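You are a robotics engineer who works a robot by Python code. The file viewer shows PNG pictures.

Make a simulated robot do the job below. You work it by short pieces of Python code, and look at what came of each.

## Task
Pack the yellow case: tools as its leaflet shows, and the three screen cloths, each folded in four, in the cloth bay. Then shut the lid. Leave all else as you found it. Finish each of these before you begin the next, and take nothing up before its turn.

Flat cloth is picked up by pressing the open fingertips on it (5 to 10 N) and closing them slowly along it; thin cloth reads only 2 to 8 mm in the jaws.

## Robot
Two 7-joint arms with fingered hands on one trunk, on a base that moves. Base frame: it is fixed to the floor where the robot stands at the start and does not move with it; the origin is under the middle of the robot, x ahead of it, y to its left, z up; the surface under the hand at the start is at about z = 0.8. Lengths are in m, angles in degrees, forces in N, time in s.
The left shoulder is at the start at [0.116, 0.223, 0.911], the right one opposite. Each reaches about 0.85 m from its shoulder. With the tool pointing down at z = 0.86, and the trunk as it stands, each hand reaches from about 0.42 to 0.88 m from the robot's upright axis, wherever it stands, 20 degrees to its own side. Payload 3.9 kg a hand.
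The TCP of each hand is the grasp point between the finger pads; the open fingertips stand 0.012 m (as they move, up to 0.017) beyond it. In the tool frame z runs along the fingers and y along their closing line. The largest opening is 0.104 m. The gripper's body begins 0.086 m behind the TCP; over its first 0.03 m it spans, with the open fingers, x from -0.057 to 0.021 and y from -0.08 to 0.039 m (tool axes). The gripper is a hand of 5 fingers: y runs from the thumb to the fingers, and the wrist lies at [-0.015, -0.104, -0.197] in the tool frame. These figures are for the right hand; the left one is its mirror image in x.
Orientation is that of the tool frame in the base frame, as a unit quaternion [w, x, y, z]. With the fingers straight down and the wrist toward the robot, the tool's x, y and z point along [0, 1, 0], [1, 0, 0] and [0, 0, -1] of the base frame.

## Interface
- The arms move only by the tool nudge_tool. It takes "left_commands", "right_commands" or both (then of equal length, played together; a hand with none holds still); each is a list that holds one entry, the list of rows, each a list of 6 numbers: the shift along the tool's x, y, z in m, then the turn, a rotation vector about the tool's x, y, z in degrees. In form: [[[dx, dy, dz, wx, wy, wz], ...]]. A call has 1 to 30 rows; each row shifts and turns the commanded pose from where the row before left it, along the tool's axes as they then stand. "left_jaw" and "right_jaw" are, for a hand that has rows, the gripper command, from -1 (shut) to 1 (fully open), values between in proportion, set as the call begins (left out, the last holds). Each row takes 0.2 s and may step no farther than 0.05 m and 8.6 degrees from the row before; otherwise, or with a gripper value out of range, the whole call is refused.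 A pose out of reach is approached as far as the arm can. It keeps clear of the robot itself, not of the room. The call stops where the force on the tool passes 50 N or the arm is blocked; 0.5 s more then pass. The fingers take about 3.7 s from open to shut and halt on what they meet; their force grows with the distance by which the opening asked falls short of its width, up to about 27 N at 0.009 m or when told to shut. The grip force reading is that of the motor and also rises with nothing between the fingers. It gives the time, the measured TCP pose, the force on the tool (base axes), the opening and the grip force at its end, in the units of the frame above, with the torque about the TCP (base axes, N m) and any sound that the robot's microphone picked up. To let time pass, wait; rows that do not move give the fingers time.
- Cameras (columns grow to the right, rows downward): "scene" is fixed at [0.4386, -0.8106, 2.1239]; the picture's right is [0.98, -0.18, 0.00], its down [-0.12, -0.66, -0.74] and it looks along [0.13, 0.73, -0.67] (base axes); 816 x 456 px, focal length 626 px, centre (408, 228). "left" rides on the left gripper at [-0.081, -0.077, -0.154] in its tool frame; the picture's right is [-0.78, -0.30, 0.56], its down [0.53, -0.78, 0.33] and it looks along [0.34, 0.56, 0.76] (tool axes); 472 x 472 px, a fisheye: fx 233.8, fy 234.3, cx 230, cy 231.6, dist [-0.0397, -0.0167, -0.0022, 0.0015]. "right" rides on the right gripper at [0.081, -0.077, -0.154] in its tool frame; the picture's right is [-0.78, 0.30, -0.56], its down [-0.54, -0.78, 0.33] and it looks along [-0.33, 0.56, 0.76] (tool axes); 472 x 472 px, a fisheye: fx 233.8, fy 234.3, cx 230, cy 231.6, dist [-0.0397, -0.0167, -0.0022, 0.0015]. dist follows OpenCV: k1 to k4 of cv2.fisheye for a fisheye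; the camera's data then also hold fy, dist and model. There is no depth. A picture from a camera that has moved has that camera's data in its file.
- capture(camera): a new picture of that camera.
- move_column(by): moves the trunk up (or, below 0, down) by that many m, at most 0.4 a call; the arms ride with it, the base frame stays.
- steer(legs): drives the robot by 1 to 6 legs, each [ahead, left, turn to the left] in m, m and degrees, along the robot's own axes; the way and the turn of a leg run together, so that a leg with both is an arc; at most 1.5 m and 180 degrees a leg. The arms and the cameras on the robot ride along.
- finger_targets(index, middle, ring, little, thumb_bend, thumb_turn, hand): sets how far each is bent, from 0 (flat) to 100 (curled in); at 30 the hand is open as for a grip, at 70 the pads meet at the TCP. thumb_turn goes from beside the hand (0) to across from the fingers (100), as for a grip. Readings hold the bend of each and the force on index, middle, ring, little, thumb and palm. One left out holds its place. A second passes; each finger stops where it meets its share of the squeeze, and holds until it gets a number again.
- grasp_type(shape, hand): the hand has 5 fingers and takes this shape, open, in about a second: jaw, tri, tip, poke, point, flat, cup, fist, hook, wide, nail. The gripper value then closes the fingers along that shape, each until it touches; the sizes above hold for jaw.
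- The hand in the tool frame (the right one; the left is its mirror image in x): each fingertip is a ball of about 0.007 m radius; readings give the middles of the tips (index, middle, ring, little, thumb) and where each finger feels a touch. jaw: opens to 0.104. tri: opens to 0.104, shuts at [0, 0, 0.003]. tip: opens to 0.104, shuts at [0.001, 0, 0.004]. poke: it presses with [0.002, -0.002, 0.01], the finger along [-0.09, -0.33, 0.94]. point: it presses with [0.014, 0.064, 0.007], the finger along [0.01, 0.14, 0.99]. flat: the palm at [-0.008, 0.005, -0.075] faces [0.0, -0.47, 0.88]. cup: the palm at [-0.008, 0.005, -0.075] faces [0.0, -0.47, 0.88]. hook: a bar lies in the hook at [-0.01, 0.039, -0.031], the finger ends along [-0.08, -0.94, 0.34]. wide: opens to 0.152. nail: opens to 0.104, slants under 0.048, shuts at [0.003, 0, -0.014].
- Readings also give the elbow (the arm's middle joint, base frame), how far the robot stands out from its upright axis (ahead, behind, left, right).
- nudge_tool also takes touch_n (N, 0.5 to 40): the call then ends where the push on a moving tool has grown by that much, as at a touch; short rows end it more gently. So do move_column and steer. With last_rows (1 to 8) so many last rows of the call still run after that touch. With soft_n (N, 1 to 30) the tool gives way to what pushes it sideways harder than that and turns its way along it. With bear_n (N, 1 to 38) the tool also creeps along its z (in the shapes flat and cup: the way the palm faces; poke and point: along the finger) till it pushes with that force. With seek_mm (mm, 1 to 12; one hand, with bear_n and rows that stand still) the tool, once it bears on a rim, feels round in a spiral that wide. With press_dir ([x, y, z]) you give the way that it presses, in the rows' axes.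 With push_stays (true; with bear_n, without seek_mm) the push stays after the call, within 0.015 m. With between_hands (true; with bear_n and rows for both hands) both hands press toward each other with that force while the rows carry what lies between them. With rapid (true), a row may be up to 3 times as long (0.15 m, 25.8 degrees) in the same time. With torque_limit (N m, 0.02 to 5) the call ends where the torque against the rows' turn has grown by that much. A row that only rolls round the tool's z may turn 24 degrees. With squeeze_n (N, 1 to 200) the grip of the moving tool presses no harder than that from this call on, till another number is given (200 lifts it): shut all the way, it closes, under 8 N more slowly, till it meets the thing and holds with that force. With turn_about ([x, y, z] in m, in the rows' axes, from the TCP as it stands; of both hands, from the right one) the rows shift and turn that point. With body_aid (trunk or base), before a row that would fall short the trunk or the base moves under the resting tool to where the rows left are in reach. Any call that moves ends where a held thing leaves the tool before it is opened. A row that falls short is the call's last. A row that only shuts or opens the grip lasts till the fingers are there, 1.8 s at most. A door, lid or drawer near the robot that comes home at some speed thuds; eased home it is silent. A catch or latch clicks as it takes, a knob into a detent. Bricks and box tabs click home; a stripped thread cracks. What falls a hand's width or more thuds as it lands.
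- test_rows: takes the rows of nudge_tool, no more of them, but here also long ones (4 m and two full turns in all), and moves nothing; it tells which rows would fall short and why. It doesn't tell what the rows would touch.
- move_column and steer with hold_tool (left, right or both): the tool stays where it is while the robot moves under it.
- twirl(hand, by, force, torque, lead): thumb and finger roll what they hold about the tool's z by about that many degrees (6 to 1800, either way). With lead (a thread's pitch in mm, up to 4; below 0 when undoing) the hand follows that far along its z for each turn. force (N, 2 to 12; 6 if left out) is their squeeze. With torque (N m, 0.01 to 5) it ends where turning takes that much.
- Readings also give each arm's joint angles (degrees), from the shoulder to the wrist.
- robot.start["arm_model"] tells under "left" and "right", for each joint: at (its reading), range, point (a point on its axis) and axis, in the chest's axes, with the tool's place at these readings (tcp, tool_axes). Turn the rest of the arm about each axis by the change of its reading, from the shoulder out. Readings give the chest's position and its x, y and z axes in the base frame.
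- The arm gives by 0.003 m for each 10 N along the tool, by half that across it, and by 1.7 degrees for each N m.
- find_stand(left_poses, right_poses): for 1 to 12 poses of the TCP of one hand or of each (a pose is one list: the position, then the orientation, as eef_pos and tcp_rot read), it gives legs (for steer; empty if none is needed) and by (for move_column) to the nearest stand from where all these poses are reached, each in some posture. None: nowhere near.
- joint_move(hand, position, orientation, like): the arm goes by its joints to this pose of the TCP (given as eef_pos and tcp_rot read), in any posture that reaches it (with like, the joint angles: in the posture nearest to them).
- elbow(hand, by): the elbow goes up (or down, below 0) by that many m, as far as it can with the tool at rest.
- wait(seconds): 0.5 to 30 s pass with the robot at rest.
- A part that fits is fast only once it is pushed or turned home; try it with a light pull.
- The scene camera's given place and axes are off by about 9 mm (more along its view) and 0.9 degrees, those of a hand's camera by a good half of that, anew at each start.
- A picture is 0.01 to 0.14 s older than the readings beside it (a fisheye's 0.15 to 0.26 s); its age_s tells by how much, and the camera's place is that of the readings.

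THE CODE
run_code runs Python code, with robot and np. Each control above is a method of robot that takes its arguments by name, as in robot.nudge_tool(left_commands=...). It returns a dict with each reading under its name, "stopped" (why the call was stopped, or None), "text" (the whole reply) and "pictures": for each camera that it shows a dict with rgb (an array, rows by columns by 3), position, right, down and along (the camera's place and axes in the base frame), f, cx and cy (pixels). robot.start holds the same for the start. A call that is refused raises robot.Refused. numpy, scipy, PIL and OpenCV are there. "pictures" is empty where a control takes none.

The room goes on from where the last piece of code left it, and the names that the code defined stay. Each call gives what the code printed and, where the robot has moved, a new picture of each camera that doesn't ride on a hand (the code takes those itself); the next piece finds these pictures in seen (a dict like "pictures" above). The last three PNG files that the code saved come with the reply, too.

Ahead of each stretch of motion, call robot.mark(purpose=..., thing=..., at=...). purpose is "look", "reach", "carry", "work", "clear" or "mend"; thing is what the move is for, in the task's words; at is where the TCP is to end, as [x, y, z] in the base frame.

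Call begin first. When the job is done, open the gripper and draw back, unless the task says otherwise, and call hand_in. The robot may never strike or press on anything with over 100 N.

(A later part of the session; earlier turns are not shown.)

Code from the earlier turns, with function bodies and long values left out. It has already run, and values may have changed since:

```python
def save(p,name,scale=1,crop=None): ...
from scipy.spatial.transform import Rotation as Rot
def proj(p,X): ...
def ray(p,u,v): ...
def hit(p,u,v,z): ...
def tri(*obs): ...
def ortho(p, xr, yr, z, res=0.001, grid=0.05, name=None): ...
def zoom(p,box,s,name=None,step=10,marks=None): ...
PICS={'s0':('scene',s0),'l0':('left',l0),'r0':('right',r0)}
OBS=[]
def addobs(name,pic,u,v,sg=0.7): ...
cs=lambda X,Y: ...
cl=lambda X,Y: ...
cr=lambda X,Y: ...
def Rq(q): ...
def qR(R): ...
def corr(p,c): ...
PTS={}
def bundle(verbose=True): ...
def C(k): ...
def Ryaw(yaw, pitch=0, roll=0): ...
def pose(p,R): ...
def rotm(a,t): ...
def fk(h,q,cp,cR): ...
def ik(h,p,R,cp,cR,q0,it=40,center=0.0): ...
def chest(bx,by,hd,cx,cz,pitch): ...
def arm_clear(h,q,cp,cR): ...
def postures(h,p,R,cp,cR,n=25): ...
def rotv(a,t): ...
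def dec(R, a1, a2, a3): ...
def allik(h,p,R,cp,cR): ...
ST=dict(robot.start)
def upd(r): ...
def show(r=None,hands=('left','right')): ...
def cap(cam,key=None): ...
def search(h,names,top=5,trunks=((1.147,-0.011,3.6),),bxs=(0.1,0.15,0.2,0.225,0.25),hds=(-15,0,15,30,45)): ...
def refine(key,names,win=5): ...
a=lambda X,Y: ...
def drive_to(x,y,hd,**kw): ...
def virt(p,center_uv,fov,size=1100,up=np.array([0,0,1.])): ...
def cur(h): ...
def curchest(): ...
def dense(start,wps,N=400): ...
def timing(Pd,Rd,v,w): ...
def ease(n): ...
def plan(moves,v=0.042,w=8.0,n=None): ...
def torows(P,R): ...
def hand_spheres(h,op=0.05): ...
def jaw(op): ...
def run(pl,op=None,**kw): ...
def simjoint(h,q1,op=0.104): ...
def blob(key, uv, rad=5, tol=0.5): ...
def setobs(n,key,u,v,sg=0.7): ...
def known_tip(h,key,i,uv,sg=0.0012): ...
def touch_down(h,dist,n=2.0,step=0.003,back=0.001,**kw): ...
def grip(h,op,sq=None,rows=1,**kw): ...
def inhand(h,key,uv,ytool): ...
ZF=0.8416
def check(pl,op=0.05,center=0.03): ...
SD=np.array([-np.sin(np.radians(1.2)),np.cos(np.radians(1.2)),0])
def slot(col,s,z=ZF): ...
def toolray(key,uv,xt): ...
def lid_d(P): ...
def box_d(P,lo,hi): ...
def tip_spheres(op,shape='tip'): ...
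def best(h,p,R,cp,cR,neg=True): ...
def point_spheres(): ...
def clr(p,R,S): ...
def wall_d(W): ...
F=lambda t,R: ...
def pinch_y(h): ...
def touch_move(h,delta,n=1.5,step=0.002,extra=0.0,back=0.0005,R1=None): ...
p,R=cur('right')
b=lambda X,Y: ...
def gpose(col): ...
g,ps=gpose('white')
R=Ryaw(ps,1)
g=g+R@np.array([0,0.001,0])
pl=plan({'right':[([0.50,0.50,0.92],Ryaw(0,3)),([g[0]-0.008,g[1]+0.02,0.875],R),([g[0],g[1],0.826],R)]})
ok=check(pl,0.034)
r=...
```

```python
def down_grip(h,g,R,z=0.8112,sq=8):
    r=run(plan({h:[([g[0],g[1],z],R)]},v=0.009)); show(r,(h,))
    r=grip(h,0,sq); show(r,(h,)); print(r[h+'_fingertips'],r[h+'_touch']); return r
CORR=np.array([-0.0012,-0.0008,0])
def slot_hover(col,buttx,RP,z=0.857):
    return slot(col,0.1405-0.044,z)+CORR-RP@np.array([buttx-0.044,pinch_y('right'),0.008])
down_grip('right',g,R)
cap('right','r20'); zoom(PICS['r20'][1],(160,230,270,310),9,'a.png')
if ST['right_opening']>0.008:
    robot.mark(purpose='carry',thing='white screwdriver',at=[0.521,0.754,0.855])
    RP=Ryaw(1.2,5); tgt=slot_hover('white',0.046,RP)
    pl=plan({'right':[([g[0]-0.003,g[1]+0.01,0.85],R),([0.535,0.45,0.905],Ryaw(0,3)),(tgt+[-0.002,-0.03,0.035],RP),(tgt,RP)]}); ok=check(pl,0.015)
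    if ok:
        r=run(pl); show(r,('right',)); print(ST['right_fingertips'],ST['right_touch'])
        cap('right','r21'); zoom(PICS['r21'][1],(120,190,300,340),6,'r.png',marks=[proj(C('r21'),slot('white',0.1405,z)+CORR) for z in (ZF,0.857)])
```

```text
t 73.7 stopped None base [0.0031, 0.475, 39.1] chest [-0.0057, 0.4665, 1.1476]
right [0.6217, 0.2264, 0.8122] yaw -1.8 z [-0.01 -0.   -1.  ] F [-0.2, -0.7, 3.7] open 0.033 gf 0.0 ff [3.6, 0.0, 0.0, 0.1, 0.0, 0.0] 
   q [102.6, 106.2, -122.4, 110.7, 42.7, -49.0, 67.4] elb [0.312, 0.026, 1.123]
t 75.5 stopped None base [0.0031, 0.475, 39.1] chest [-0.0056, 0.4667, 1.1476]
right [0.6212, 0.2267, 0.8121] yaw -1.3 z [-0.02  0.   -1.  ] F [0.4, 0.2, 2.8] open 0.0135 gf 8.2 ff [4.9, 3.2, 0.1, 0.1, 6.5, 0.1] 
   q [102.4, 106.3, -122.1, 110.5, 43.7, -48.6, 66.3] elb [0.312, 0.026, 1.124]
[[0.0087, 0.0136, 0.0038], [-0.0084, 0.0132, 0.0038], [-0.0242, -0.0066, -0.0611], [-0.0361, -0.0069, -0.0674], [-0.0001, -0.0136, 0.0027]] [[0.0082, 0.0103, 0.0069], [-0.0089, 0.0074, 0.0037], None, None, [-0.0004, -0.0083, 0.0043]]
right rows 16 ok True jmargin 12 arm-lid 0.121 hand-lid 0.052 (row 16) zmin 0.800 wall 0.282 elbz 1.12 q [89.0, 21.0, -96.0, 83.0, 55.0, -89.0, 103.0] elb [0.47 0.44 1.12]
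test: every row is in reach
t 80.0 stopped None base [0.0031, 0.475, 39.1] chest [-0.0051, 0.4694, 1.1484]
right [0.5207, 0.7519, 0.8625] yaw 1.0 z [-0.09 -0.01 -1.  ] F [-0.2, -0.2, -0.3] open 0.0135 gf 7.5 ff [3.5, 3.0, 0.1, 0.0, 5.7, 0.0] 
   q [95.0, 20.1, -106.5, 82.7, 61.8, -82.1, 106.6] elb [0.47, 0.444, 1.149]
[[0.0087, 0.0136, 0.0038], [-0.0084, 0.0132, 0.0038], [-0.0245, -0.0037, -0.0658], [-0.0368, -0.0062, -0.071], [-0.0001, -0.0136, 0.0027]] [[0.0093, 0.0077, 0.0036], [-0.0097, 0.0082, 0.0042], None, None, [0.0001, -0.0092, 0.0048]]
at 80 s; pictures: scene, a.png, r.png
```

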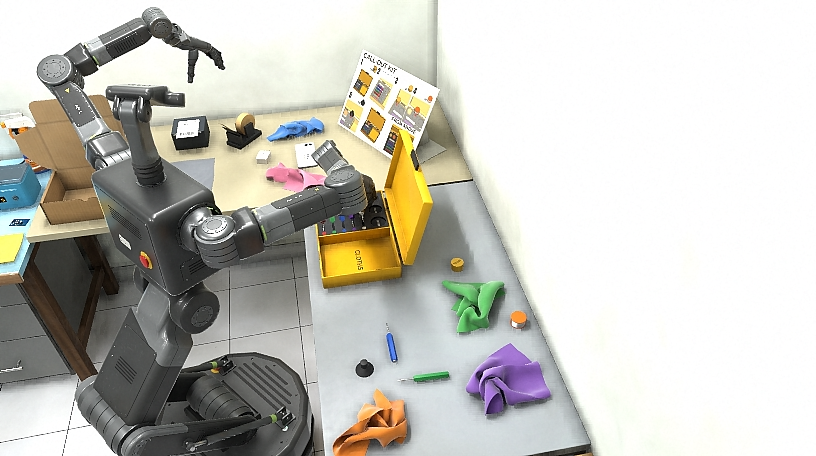

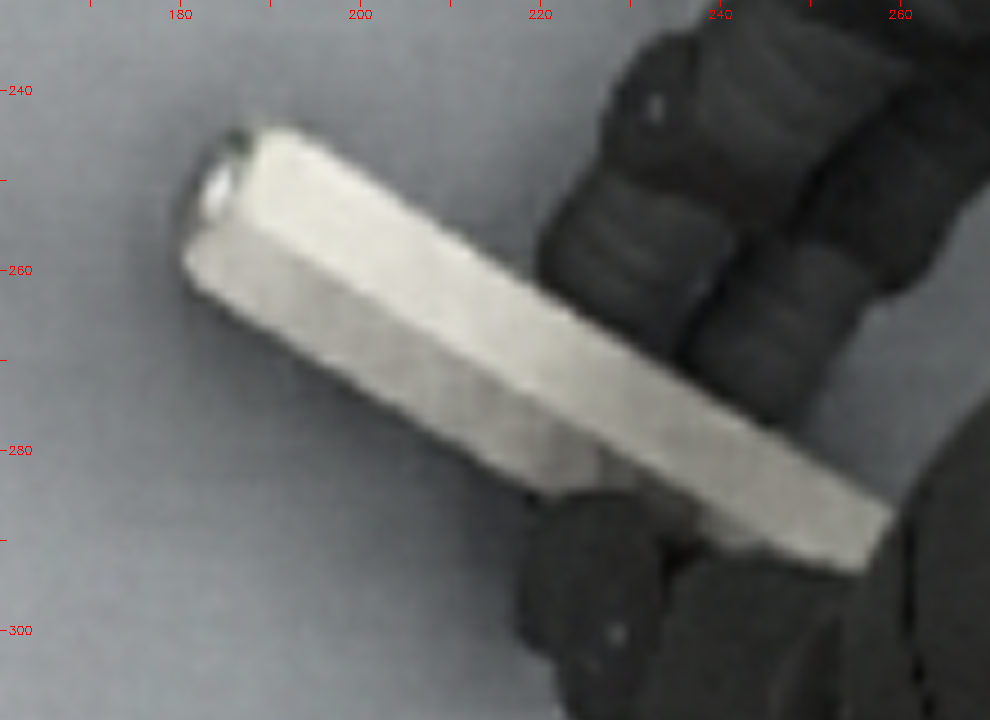

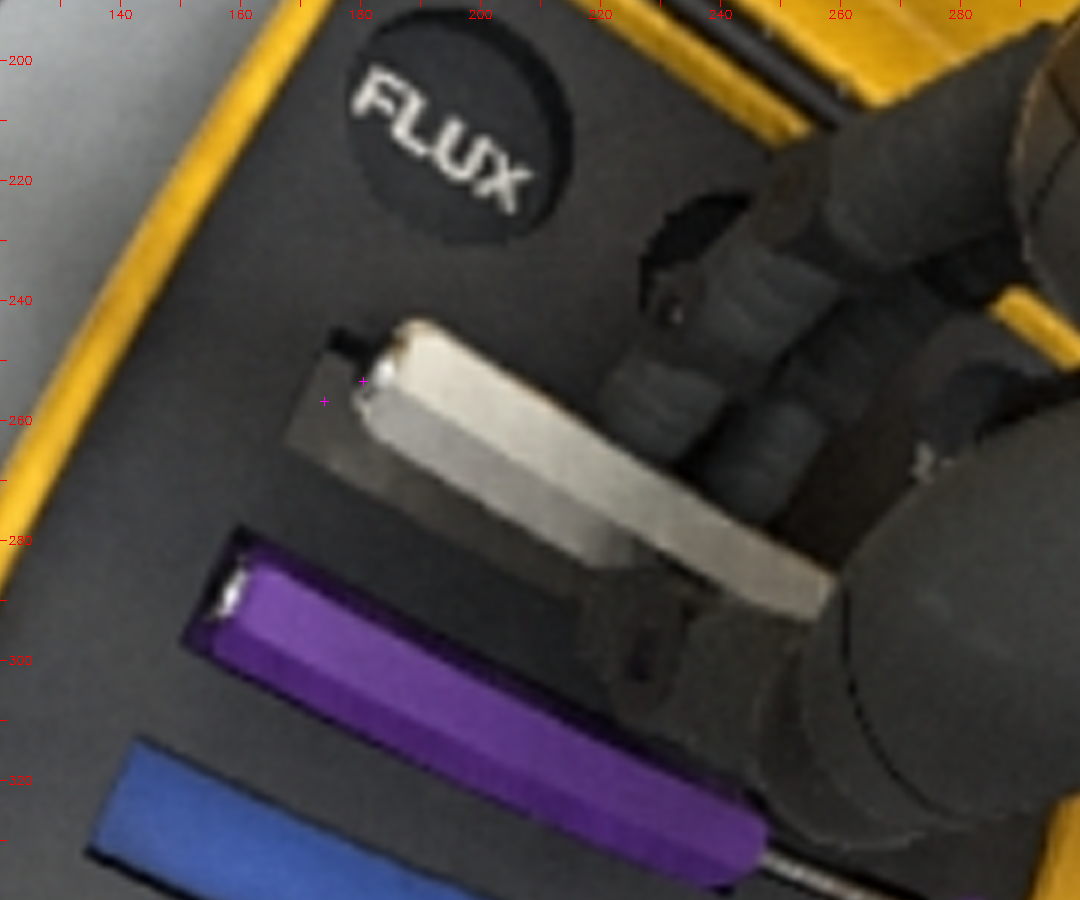

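```python
def offs(key,b,c1,c2,butt,top=None):
    a1=hit(C(key),*b(*c1),ZF); a2=hit(C(key),*b(*c2),ZF); end=(a1+a2)/2
    p,R=cur('right'); bt=inhand('right',key,b(*butt),pinch_y('right')); bw=p+R@bt
    want=end-SD*0.0032
    print('slot end',end.round(4),'w',np.linalg.norm(a1-a2).round(4),'butt in hand',bt.round(4),'world',bw.round(4),'shift',(want-bw)[:2].round(4))
    return want-bw
b=lambda X,Y:(120+X/6,190+Y/6)
d=offs('r21',b,(335,324),(284,441),(388,372))
```

```text
slot end [0.5176 0.8012 0.8416] w 0.018 butt in hand [ 0.0439 -0.0001  0.0056] world [0.5193 0.7958 0.8567] shift [-0.0016  0.0022]
at 80 s; pictures: none, as the robot has not moved
```

```python
def heading(key,b,e1,e2,z):
    out=[]
    for e in (e1,e2):
        p=hit(C(key),*b(*e[0]),z); q=hit(C(key),*b(*e[1]),z); out.append(np.degrees(np.arctan2(*(p-q)[1::-1])))
    print('heading',np.round(out,1)); return np.mean(out)
hd=heading('r21',b,((430,320),(830,574)),((375,437),(585,565)),0.857)
def release_lift(h,thing,to,Rto,op1=0.021,op2=0.034):
    robot.mark(purpose='clear',thing=thing,at=[float(x) for x in to])
    r=grip(h,op1); show(r,(h,))
    p,R=cur(h); r=run(plan({h:[(p+[0,0,0.02],R),(to,Rto)]},v=0.03)); return r
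p,R=cur('right'); dy=float(np.clip(91.2-hd,-2,2))*0.6; print(dy)
R1=Rot.from_euler('z',dy,degrees=True).as_matrix()@R
r=touch_move('right',[d[0]+np.radians(dy)*0.044,d[1],-0.004],extra=0.010,R1=R1); show(r,('right',))
release_lift('right','white screwdriver',[0.515,0.72,0.905],Ryaw(1.2,3))
cap('right','r22'); zoom(PICS['r22'][1],(70,170,300,400),5,'r.png')
```

```text
heading [90.  89.6]
0.8397947544502955
t 82.2 stopped None base [0.0031, 0.475, 39.1] chest [-0.0051, 0.4694, 1.1484]
right [0.5191, 0.7545, 0.8531] yaw 1.5 z [-0.09 -0.01 -1.  ] F [0.2, 0.0, 0.7] open 0.0133 gf 8.2 ff [4.3, 2.9, 0.1, 0.0, 5.7, 0.1] 
   q [93.9, 19.5, -106.6, 81.9, 61.0, -81.4, 106.5] elb [0.469, 0.447, 1.144]
t 83.4 stopped None base [0.0031, 0.475, 39.1] chest [-0.0052, 0.4694, 1.1484]
right [0.519, 0.7545, 0.8531] yaw 1.5 z [-0.09 -0.01 -1.  ] F [-0.3, -0.2, 0.9] open 0.0203 gf 0.1 ff [0.4, 0.1, 0.0, 0.0, 0.1, 0.0] 
   q [93.9, 19.5, -106.6, 81.9, 61.0, -81.4, 106.5] elb [0.469, 0.447, 1.144]
at 85 s; pictures: scene, r.png
```

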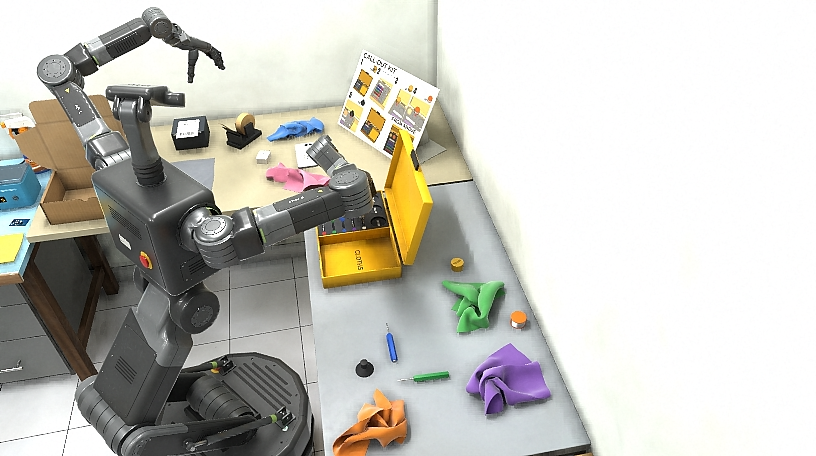

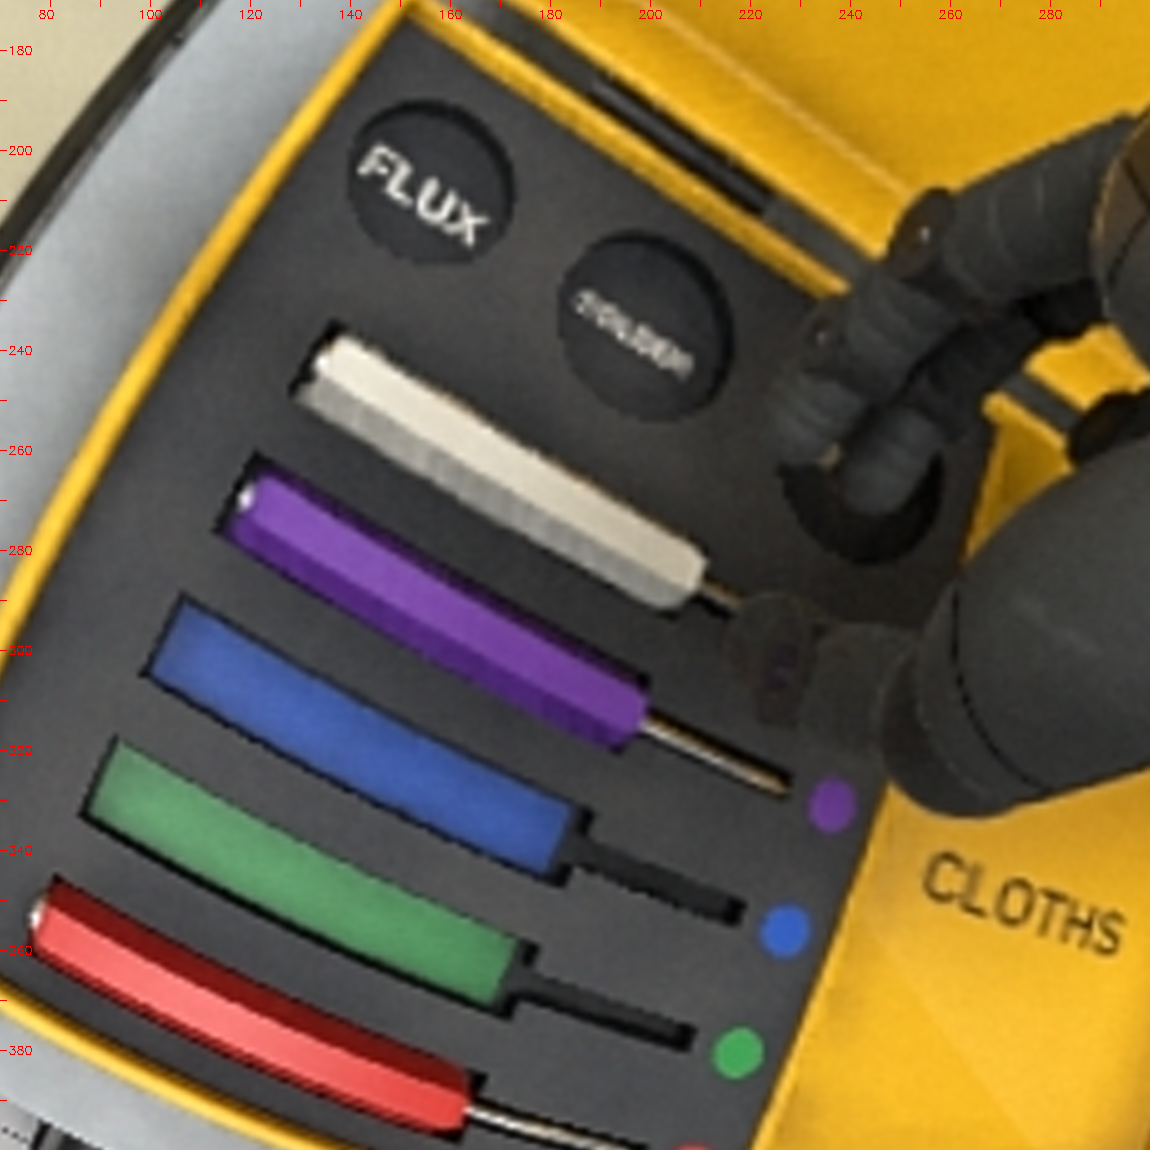

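```python
g,ps=gpose('blue'); R=Ryaw(ps,0); g=g+R@np.array([0,0.001,0]); print(g,ps)
robot.mark(purpose='reach',thing='blue screwdriver',at=[float(g[0]),float(g[1]),0.812])
pl=plan({'right':[([0.515,0.48,0.92],Ryaw(65)),([0.535,0.28,0.90],Ryaw(135)),([g[0],g[1]+0.003,0.855],Ryaw(ps-8)),([g[0],g[1],0.826],R)]},w=8.3); ok=check(pl,0.034)
if ok:
    r=run(pl,op=0.034); show(r,('right',))
    cap('right','r23'); zoom(PICS['r23'][1],(120,170,340,360),5,'r.png',marks=[proj(C('r23'),PTS[n]) for n in ('blue_end','blue_neck')])
```

```text
[0.53915433 0.21351292 0.80859733] 181.5310073321396
right rows 24 ok True jmargin 12 arm-lid 0.115 hand-lid 0.052 (row 5) zmin 0.814 wall 0.258 elbz 1.13 q [81.0, 87.0, -99.0, 82.0, 112.0, -100.0, -149.0] elb [0.4  0.09 1.13]
test: every row is in reach
t 90.7 stopped None base [0.0031, 0.475, 39.1] chest [-0.0049, 0.4667, 1.1477]
right [0.5392, 0.2129, 0.8266] yaw -178.5 z [ 0.  0. -1.] F [0.1, -0.2, 0.2] open 0.0338 gf 0.1 ff [0.0, 0.0, 0.1, 0.0, 0.0, 0.1] 
   q [95.4, 87.0, -114.5, 82.8, 112.4, -99.3, -149.4] elb [0.4, 0.089, 1.139]
at 91 s; pictures: scene, r.png
```

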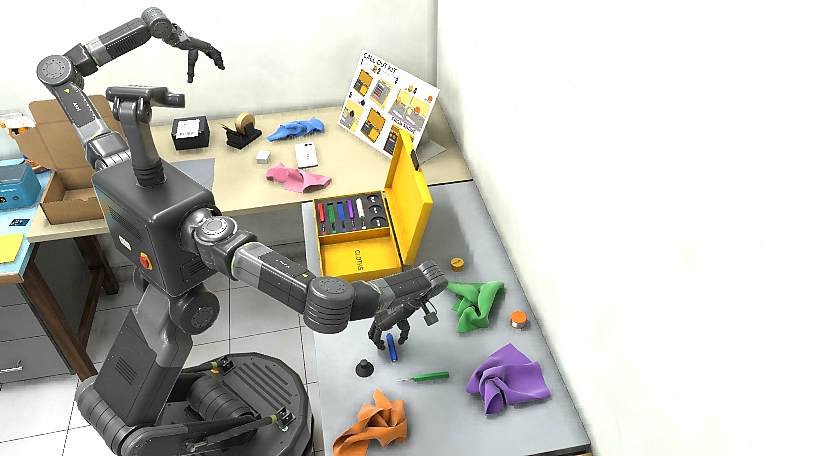

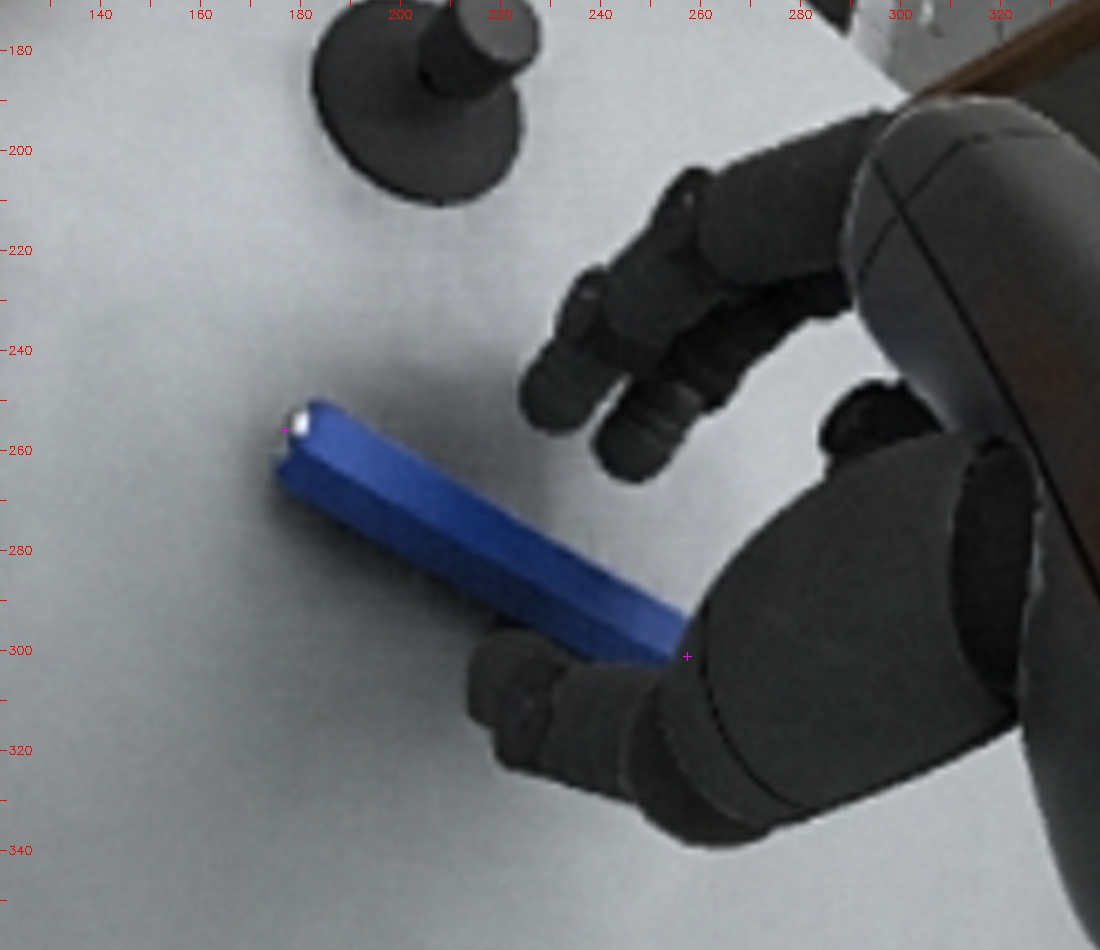

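```python
down_grip('right',g+[0,0.001,0],R)
if ST['right_opening']>0.008:
    robot.mark(purpose='carry',thing='blue screwdriver',at=[0.459,0.753,0.855])
    RP=Ryaw(1.6,2); tgt=slot_hover('blue',0.0445,RP)
    pl=plan({'right':[([g[0],g[1]+0.006,0.855],Ryaw(ps-8)),([0.525,0.30,0.90],Ryaw(130)),([0.485,0.52,0.915],Ryaw(62)),(tgt+[0.002,-0.03,0.035],Ryaw(8,2)),(tgt,RP)]},w=8.3); ok=check(pl,0.015)
    if ok:
        r=run(pl); show(r,('right',)); print(ST['right_fingertips'],ST['right_touch'])
        cap('right','r24'); zoom(PICS['r24'][1],(120,190,300,340),6,'r.png',marks=[proj(C('r24'),slot('blue',0.1405,z)+CORR) for z in (ZF,0.857)])
```

```text
t 91.5 stopped None base [0.0031, 0.475, 39.1] chest [-0.0053, 0.4668, 1.1478]
right [0.5391, 0.2155, 0.8119] yaw -178.5 z [ 0.  0. -1.] F [0.2, -0.5, 2.8] open 0.0341 gf 0.1 ff [0.0, 0.4, 0.0, 0.0, 2.1, 0.0] 
   q [93.3, 85.6, -115.3, 81.9, 113.1, -96.5, -150.2] elb [0.405, 0.094, 1.137]
t 93.4 stopped None base [0.0031, 0.475, 39.1] chest [-0.0051, 0.4669, 1.1477]
right [0.5395, 0.2159, 0.812] yaw -178.5 z [ 0.01  0.   -1.  ] F [0.9, -0.1, 3.1] open 0.0127 gf 8.2 ff [3.2, 4.4, 0.0, 0.0, 9.9, 0.0] 
   q [93.4, 85.6, -115.2, 81.9, 113.1, -96.5, -150.2] elb [0.405, 0.094, 1.137]
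[[0.0079, 0.0118, 0.0024], [-0.009, 0.0112, 0.0041], [-0.0253, -0.0069, -0.0601], [-0.0363, -0.0062, -0.0674], [-0.0001, -0.0157, 0.0035]] [[0.0097, 0.0072, 0.0044], [-0.0092, 0.0056, 0.0054], None, None, [0.0013, -0.0114, 0.0062]]
right rows 24 ok True jmargin 12 arm-lid 0.126 hand-lid 0.079 (row 13) zmin 0.800 wall 0.258 elbz 1.08 q [82.0, 18.0, -89.0, 92.0, 46.0, -101.0, 109.0] elb [0.46 0.45 1.08]
test: every row is in reach
t 99.4 stopped None base [0.0031, 0.475, 39.1] chest [-0.0054, 0.4694, 1.1486]
right [0.4567, 0.7521, 0.8606] yaw 1.7 z [-0.04 -0.01 -1.  ] F [0.0, -0.2, -0.2] open 0.0104 gf 7.8 ff [3.0, 4.0, 0.1, 0.0, 6.5, 0.0] 
   q [89.0, 18.3, -99.2, 92.5, 53.6, -93.9, 114.3] elb [0.465, 0.454, 1.119]
[[0.0078, 0.0118, 0.0041], [-0.009, 0.0112, 0.0041], [-0.0252, -0.004, -0.0651], [-0.0366, -0.0065, -0.0714], [-0.0001, -0.0157, 0.0035]] [[0.0083, 0.0072, 0.0053], [-0.0091, 0.0058, 0.0051], None, None, [-0.001, -0.0113, 0.006]]
at 99 s; pictures: scene, r.png
```

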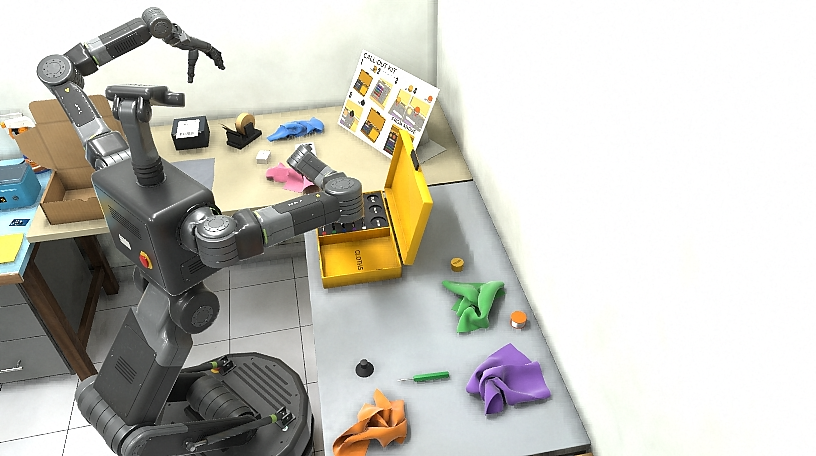

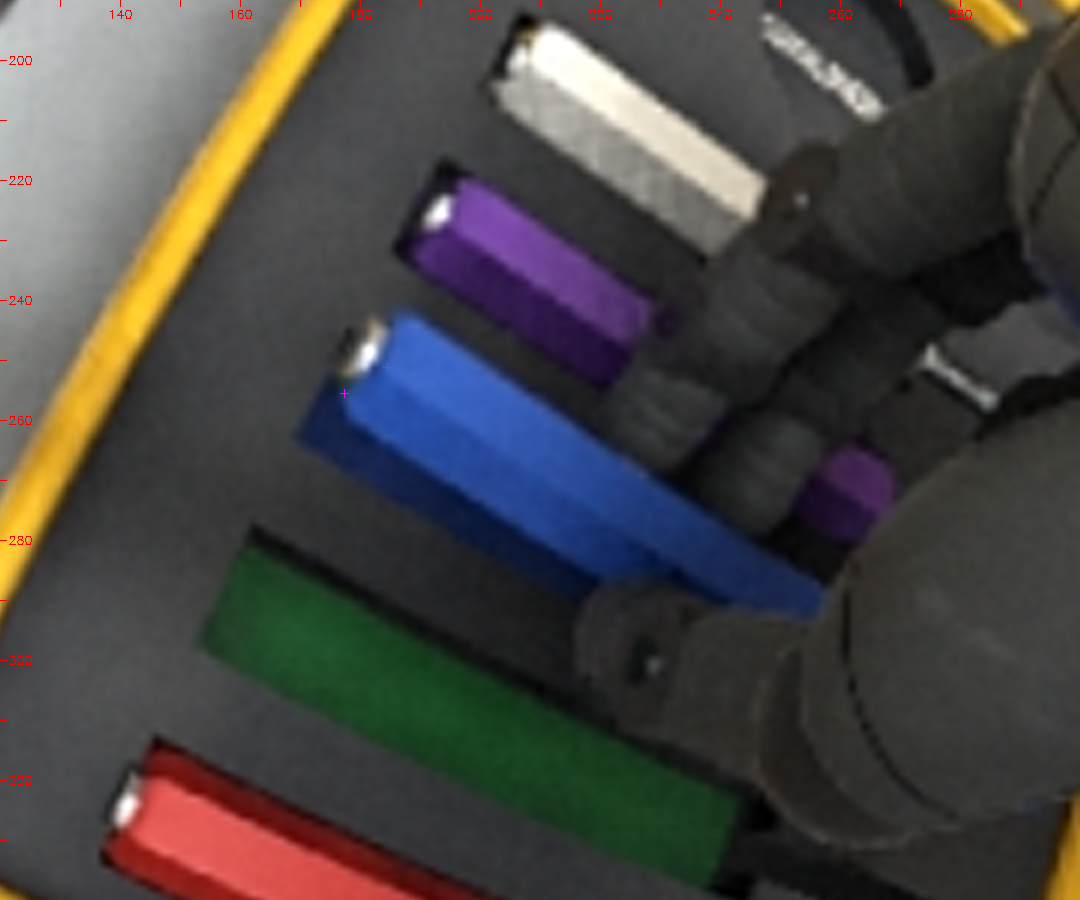

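```python
d=offs('r24',b,(352,330),(294,437),(372,362))
for n,uv in {'g1':(252,522),'g2':(197,643),'p1':(448,156),'p2':(390,251),'b2':(294,437)}.items(): print(n,hit(C('r24'),*b(*uv),ZF).round(4))
for yt in (-0.002,-0.0005,0.001):
    print(yt,'butt',inhand('right','r24',b(372,362),yt).round(4))
for z in (0.853,0.856): heading('r24',b,((412,312),(820,585)),((350,420),(600,577)),z)
print('mid',inhand('right','r24',b(640,533),pinch_y('right')).round(4))
zoom(PICS['r24'][1],(150,200,330,340),6,'r.png',marks=[proj(C('r24'),cur('right')[0]+cur('right')[1]@np.array([x,pinch_y('right'),0.007])) for x in (0.044,0.02,0,-0.02,-0.044,-0.085)])
```

```text
slot end [0.4543 0.8001 0.8416] w 0.0175 butt in hand [ 0.0474 -0.0021  0.0013] world [0.4531 0.7995 0.8592] shift [ 0.0012 -0.0026]
g1 [0.4326 0.7999 0.8416]
g2 [0.415  0.7992 0.8416]
p1 [0.4946 0.7999 0.8416]
p2 [0.4763 0.8006 0.8416]
b2 [0.4455 0.8001 0.8416]
-0.002 butt [ 0.0474 -0.002   0.0015]
-0.0005 butt [ 0.0466 -0.0005  0.0046]
0.001 butt [0.0459 0.001  0.0078]
heading [89.1 89.5]
heading [89.1 89.5]
mid [ 0.0037 -0.0021  0.0043]
at 99 s; pictures: r.png
```

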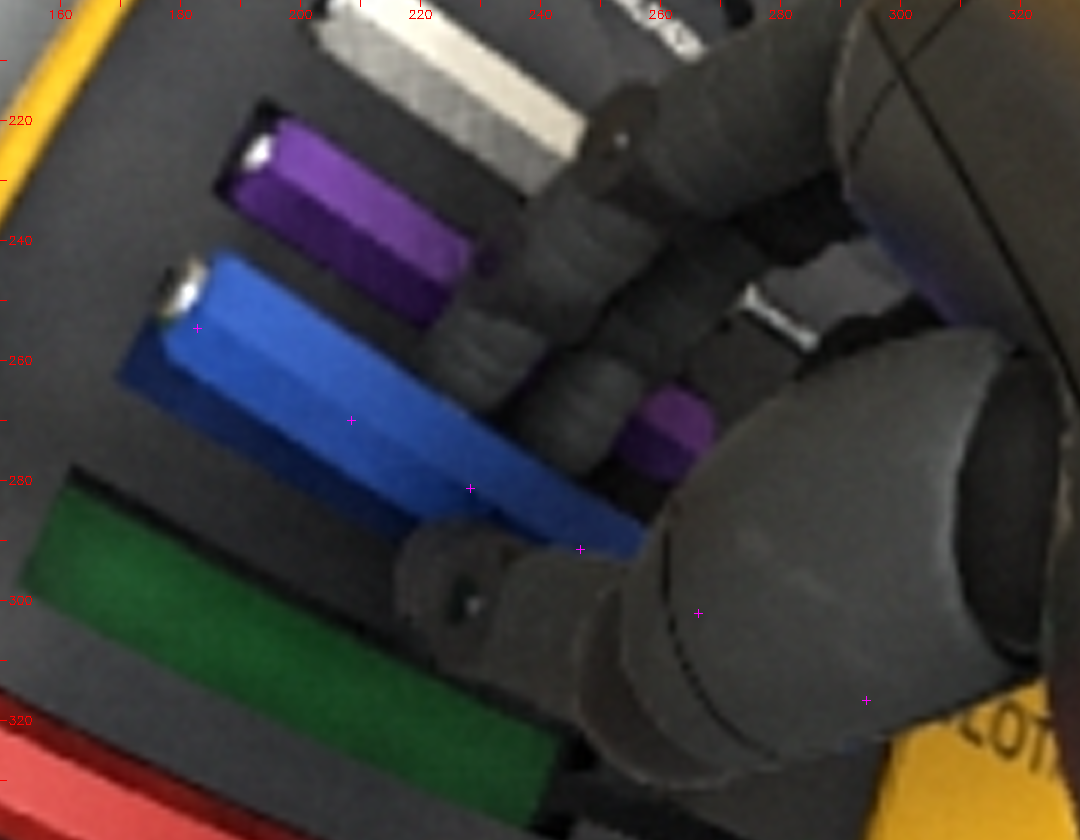

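```python
p,R=cur('right'); R1=Rot.from_euler('z',1.8,degrees=True).as_matrix()@R
r=touch_move('right',[0.0011,-0.0018,-0.004],extra=0.008,R1=R1); show(r,('right',))
release_lift('right','blue screwdriver',[0.465,0.72,0.905],Ryaw(0,2))
cap('right','r25'); zoom(PICS['r25'][1],(70,150,300,380),5,'r.png')
```

```text
t 101.9 stopped None base [0.0031, 0.475, 39.1] chest [-0.0053, 0.4694, 1.1486]
right [0.4577, 0.75, 0.8534] yaw 3.2 z [-0.04 -0.01 -1.  ] F [0.1, 0.0, -0.1] open 0.0104 gf 7.8 ff [2.9, 4.1, 0.0, 0.1, 6.6, 0.0] 
   q [88.4, 18.9, -99.6, 92.9, 52.6, -92.6, 113.2] elb [0.466, 0.45, 1.115]
t 103.4 stopped None base [0.0031, 0.475, 39.1] chest [-0.0057, 0.4693, 1.1486]
right [0.4583, 0.7501, 0.8536] yaw 3.2 z [-0.04 -0.01 -1.  ] F [-1.0, -0.1, 1.1] open 0.0208 gf 0.1 ff [0.0, 1.5, 0.0, 0.1, 0.0, 0.0] 
   q [88.4, 18.9, -99.6, 92.8, 52.6, -92.6, 113.1] elb [0.466, 0.45, 1.115]
at 105 s; pictures: scene, r.png
```

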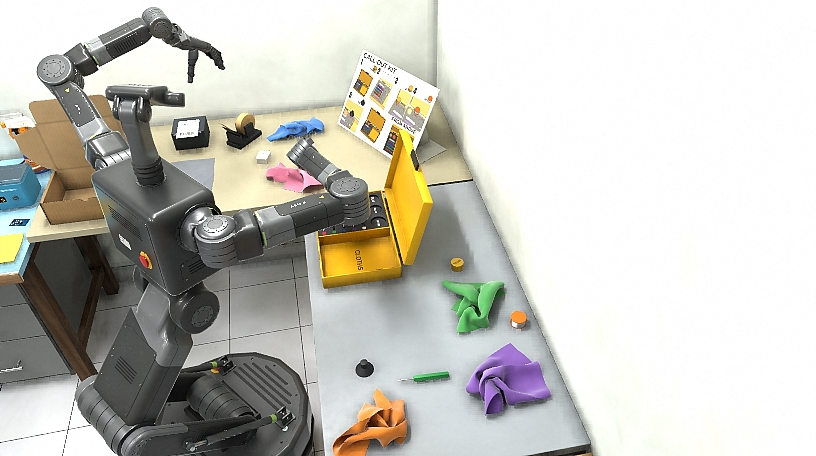

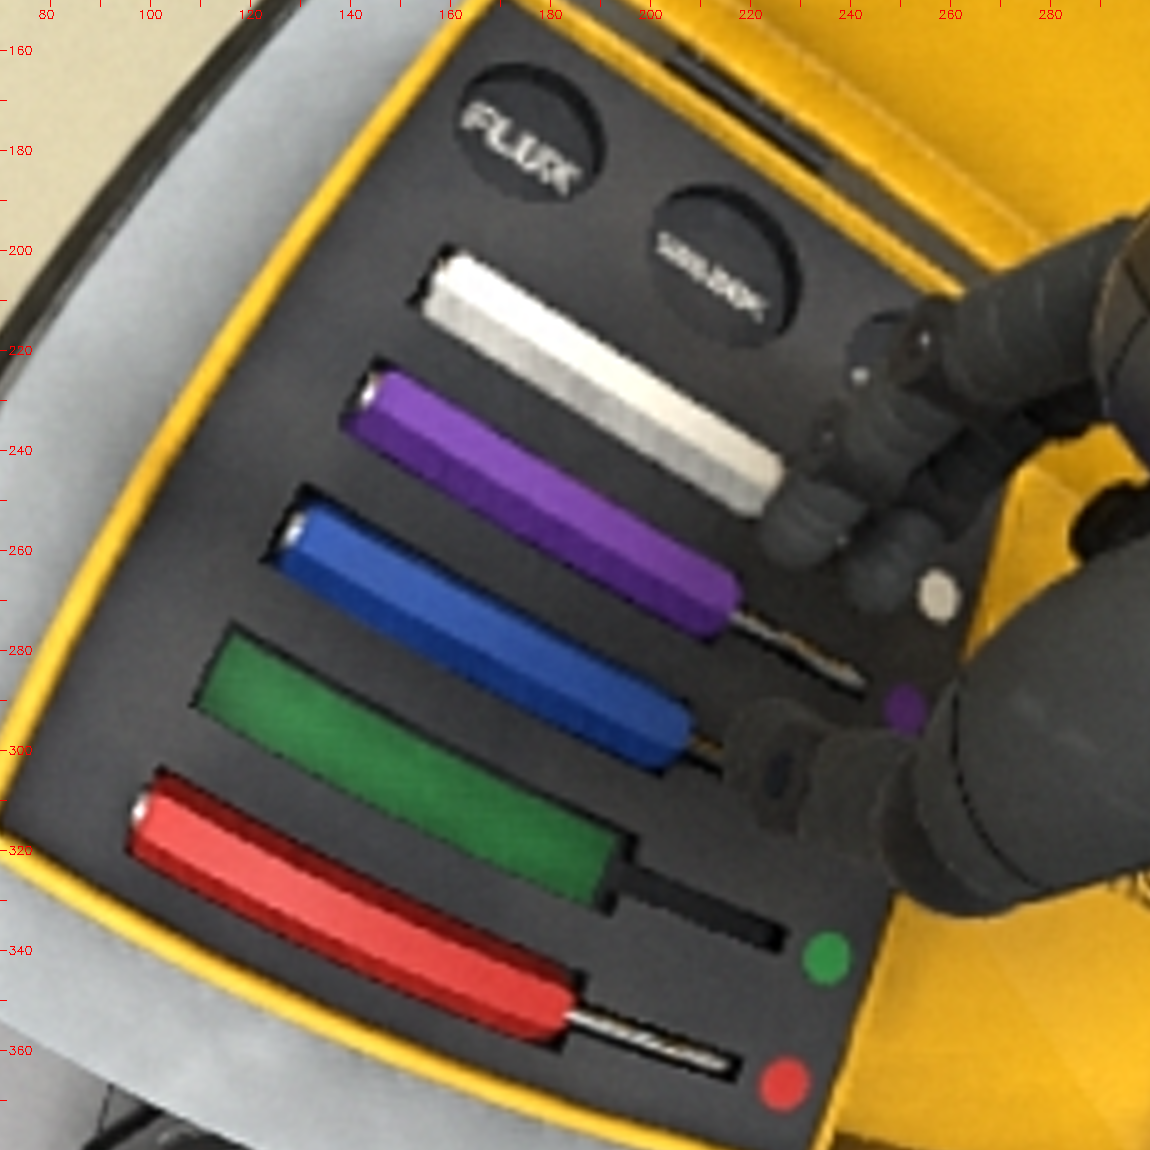

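```python
g,ps=gpose('green'); ps-=360 if ps>180 else 0; R=Ryaw(ps,0); g=g+R@np.array([0,0.001,0]); print(g,ps)
robot.mark(purpose='reach',thing='green screwdriver',at=[float(g[0]),float(g[1]),0.812])
pl=plan({'right':[([0.53,0.48,0.92],Ryaw(-8)),([0.60,0.24,0.90],Ryaw(-50)),([g[0]-0.002,g[1]+0.008,0.855],Ryaw(ps+6)),([g[0],g[1],0.826],R)]},w=8.3); ok=check(pl,0.034)
if ok:
    r=run(pl,op=0.034); show(r,('right',))
    cap('right','r26'); zoom(PICS['r26'][1],(0,0,472,472),2.5,'r.png',marks=[proj(C('r26'),PTS[n]) for n in ('green_end','green_neck','solder_top')])
```

```text
[0.62224747 0.10447614 0.80847369] -91.25058523935229
right rows 19 ok True jmargin 13 arm-lid 0.131 hand-lid 0.057 (row 7) zmin 0.814 wall 0.214 elbz 1.14 q [78.0, 94.0, -98.0, 91.0, 62.0, -91.0, 133.0] elb [0.37 0.06 1.14]
test: every row is in reach
t 109.7 stopped None base [0.0031, 0.475, 39.1] chest [-0.005, 0.4664, 1.1482]
right [0.6225, 0.1039, 0.8277] yaw -91.1 z [-0. -0. -1.] F [0.1, -0.1, 0.2] open 0.0312 gf 0.0 ff [0.1, 0.1, 0.1, 0.0, 0.1, 0.1] 
   q [88.7, 93.9, -107.6, 90.6, 61.2, -91.8, 132.2] elb [0.371, 0.063, 1.141]
at 110 s; pictures: scene, r.png
```

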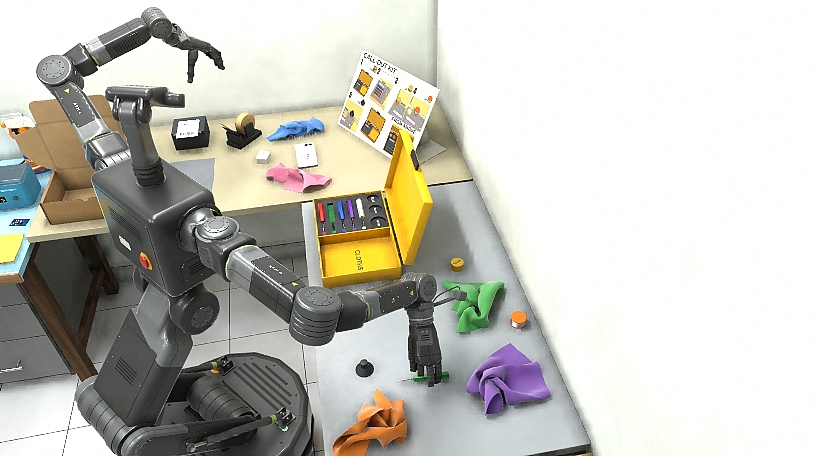

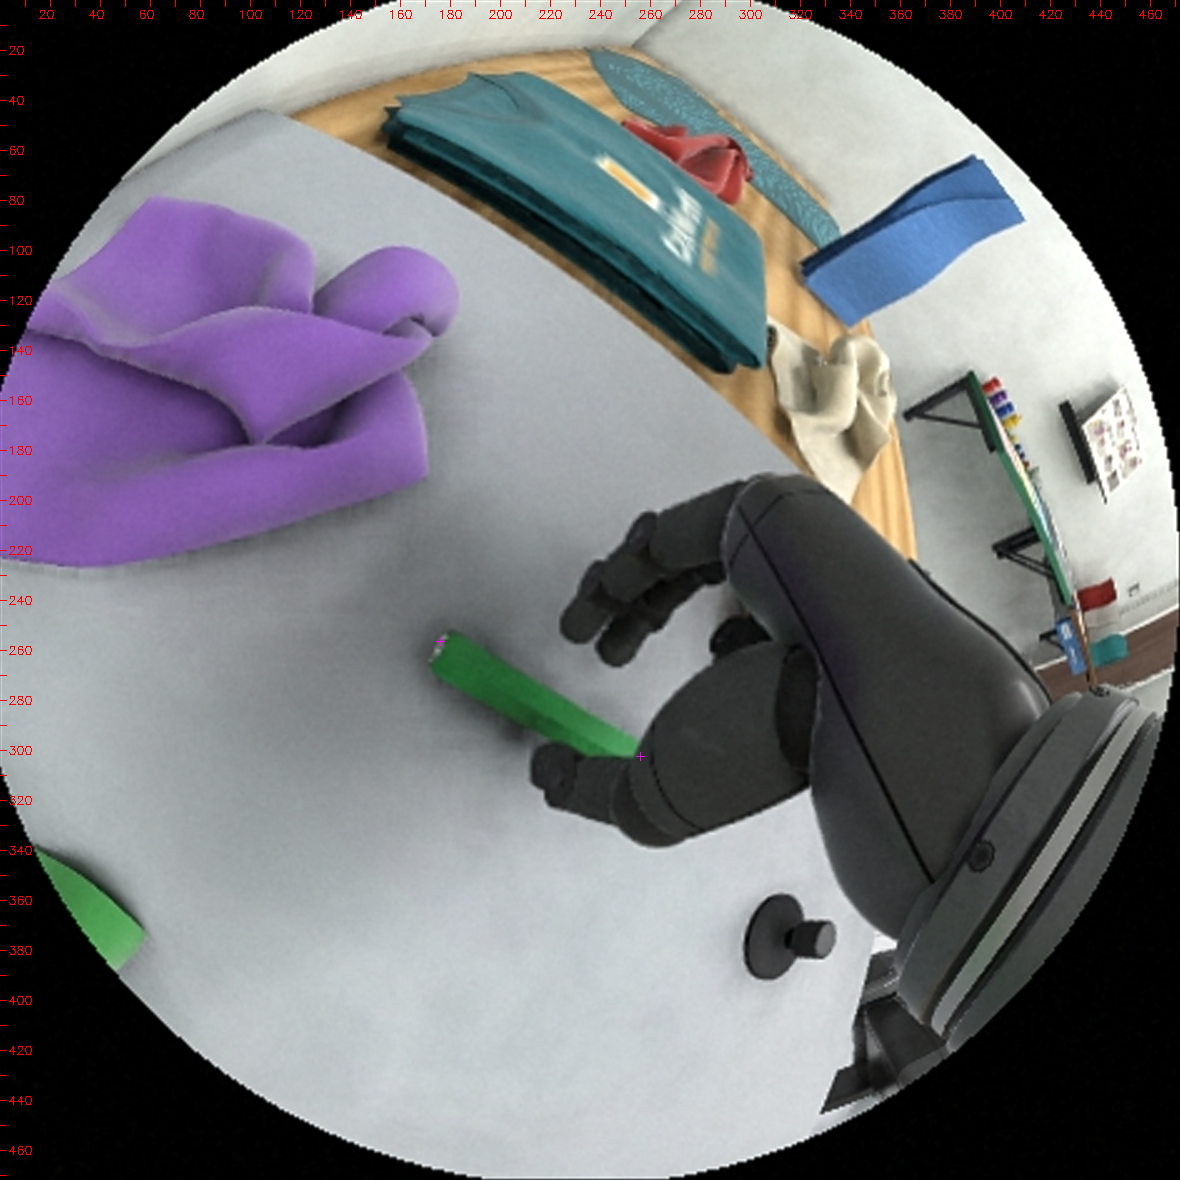

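```python
down_grip('right',g+[0,0.001,0],R)
if ST['right_opening']>0.008:
    robot.mark(purpose='carry',thing='green screwdriver',at=[0.428,0.753,0.855])
    RP=Ryaw(2.0,2); tgt=slot_hover('green',0.046,RP)+[0,0,0.002]
    pl=plan({'right':[([g[0]-0.003,g[1]+0.01,0.855],Ryaw(ps+6)),([0.585,0.26,0.90],Ryaw(-45)),([0.49,0.52,0.915],Ryaw(-2)),(tgt+[0.004,-0.03,0.035],Ryaw(2,2)),(tgt,RP)]},w=8.3); ok=check(pl,0.015)
    if ok:
        r=run(pl); show(r,('right',)); print(ST['right_fingertips'],ST['right_touch'])
        cap('right','r27'); zoom(PICS['r27'][1],(120,190,300,340),6,'r.png',marks=[proj(C('r27'),slot('green',0.1405,z)+CORR) for z in (ZF,0.857)])
```

```text
t 110.6 stopped None base [0.0031, 0.475, 39.1] chest [-0.0053, 0.4665, 1.1483]
right [0.6217, 0.1053, 0.8123] yaw -91.5 z [ 0. -0. -1.] F [0.1, -0.1, 1.8] open 0.0312 gf 0.0 ff [0.0, 0.0, 0.1, 0.0, 1.6, 0.1] 
   q [87.0, 92.6, -108.9, 89.4, 62.0, -89.3, 134.0] elb [0.376, 0.067, 1.14]
t 112.4 stopped None base [0.0031, 0.475, 39.1] chest [-0.0053, 0.4666, 1.1482]
right [0.6215, 0.1052, 0.8126] yaw -91.6 z [ 0. -0. -1.] F [0.0, 0.5, 2.1] open 0.0101 gf 8.3 ff [4.0, 4.2, 0.0, 0.1, 9.2, 0.1] 
   q [87.1, 92.6, -108.9, 89.5, 62.0, -89.4, 134.0] elb [0.376, 0.067, 1.14]
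[[0.0092, 0.0136, 0.0038], [-0.0092, 0.0129, 0.0041], [-0.0243, -0.0067, -0.0607], [-0.0356, -0.0066, -0.0665], [-0.0004, -0.0136, 0.0025]] [[0.0089, 0.0069, 0.0051], [-0.0074, 0.0076, 0.0055], None, None, [0.0001, -0.0093, 0.0062]]
right rows 21 ok True jmargin 6 arm-lid 0.146 hand-lid 0.079 (row 11) zmin 0.801 wall 0.214 elbz 1.09 q [83.0, 17.0, -91.0, 96.0, 48.0, -103.0, 114.0] elb [0.46 0.46 1.09]
test: every row is in reach
t 117.7 stopped None base [0.0031, 0.475, 39.1] chest [-0.0055, 0.4695, 1.1485]
right [0.4232, 0.7501, 0.8643] yaw 2.3 z [-0.03  0.   -1.  ] F [0.2, -0.2, -0.1] open 0.0091 gf 8.3 ff [4.5, 3.2, 0.0, 0.1, 6.9, 0.0] 
   q [88.7, 16.6, -98.8, 97.3, 53.2, -97.7, 118.9] elb [0.461, 0.462, 1.117]
[[0.0093, 0.0119, 0.0044], [-0.0086, 0.0118, 0.0037], [-0.0256, -0.004, -0.065], [-0.0369, -0.0047, -0.0693], [0.0003, -0.0137, 0.0043]] [[0.0094, 0.008, 0.0045], [-0.0084, 0.0075, 0.0046], None, None, [0.0006, -0.0086, 0.0059]]
at 118 s; pictures: scene, r.png
```

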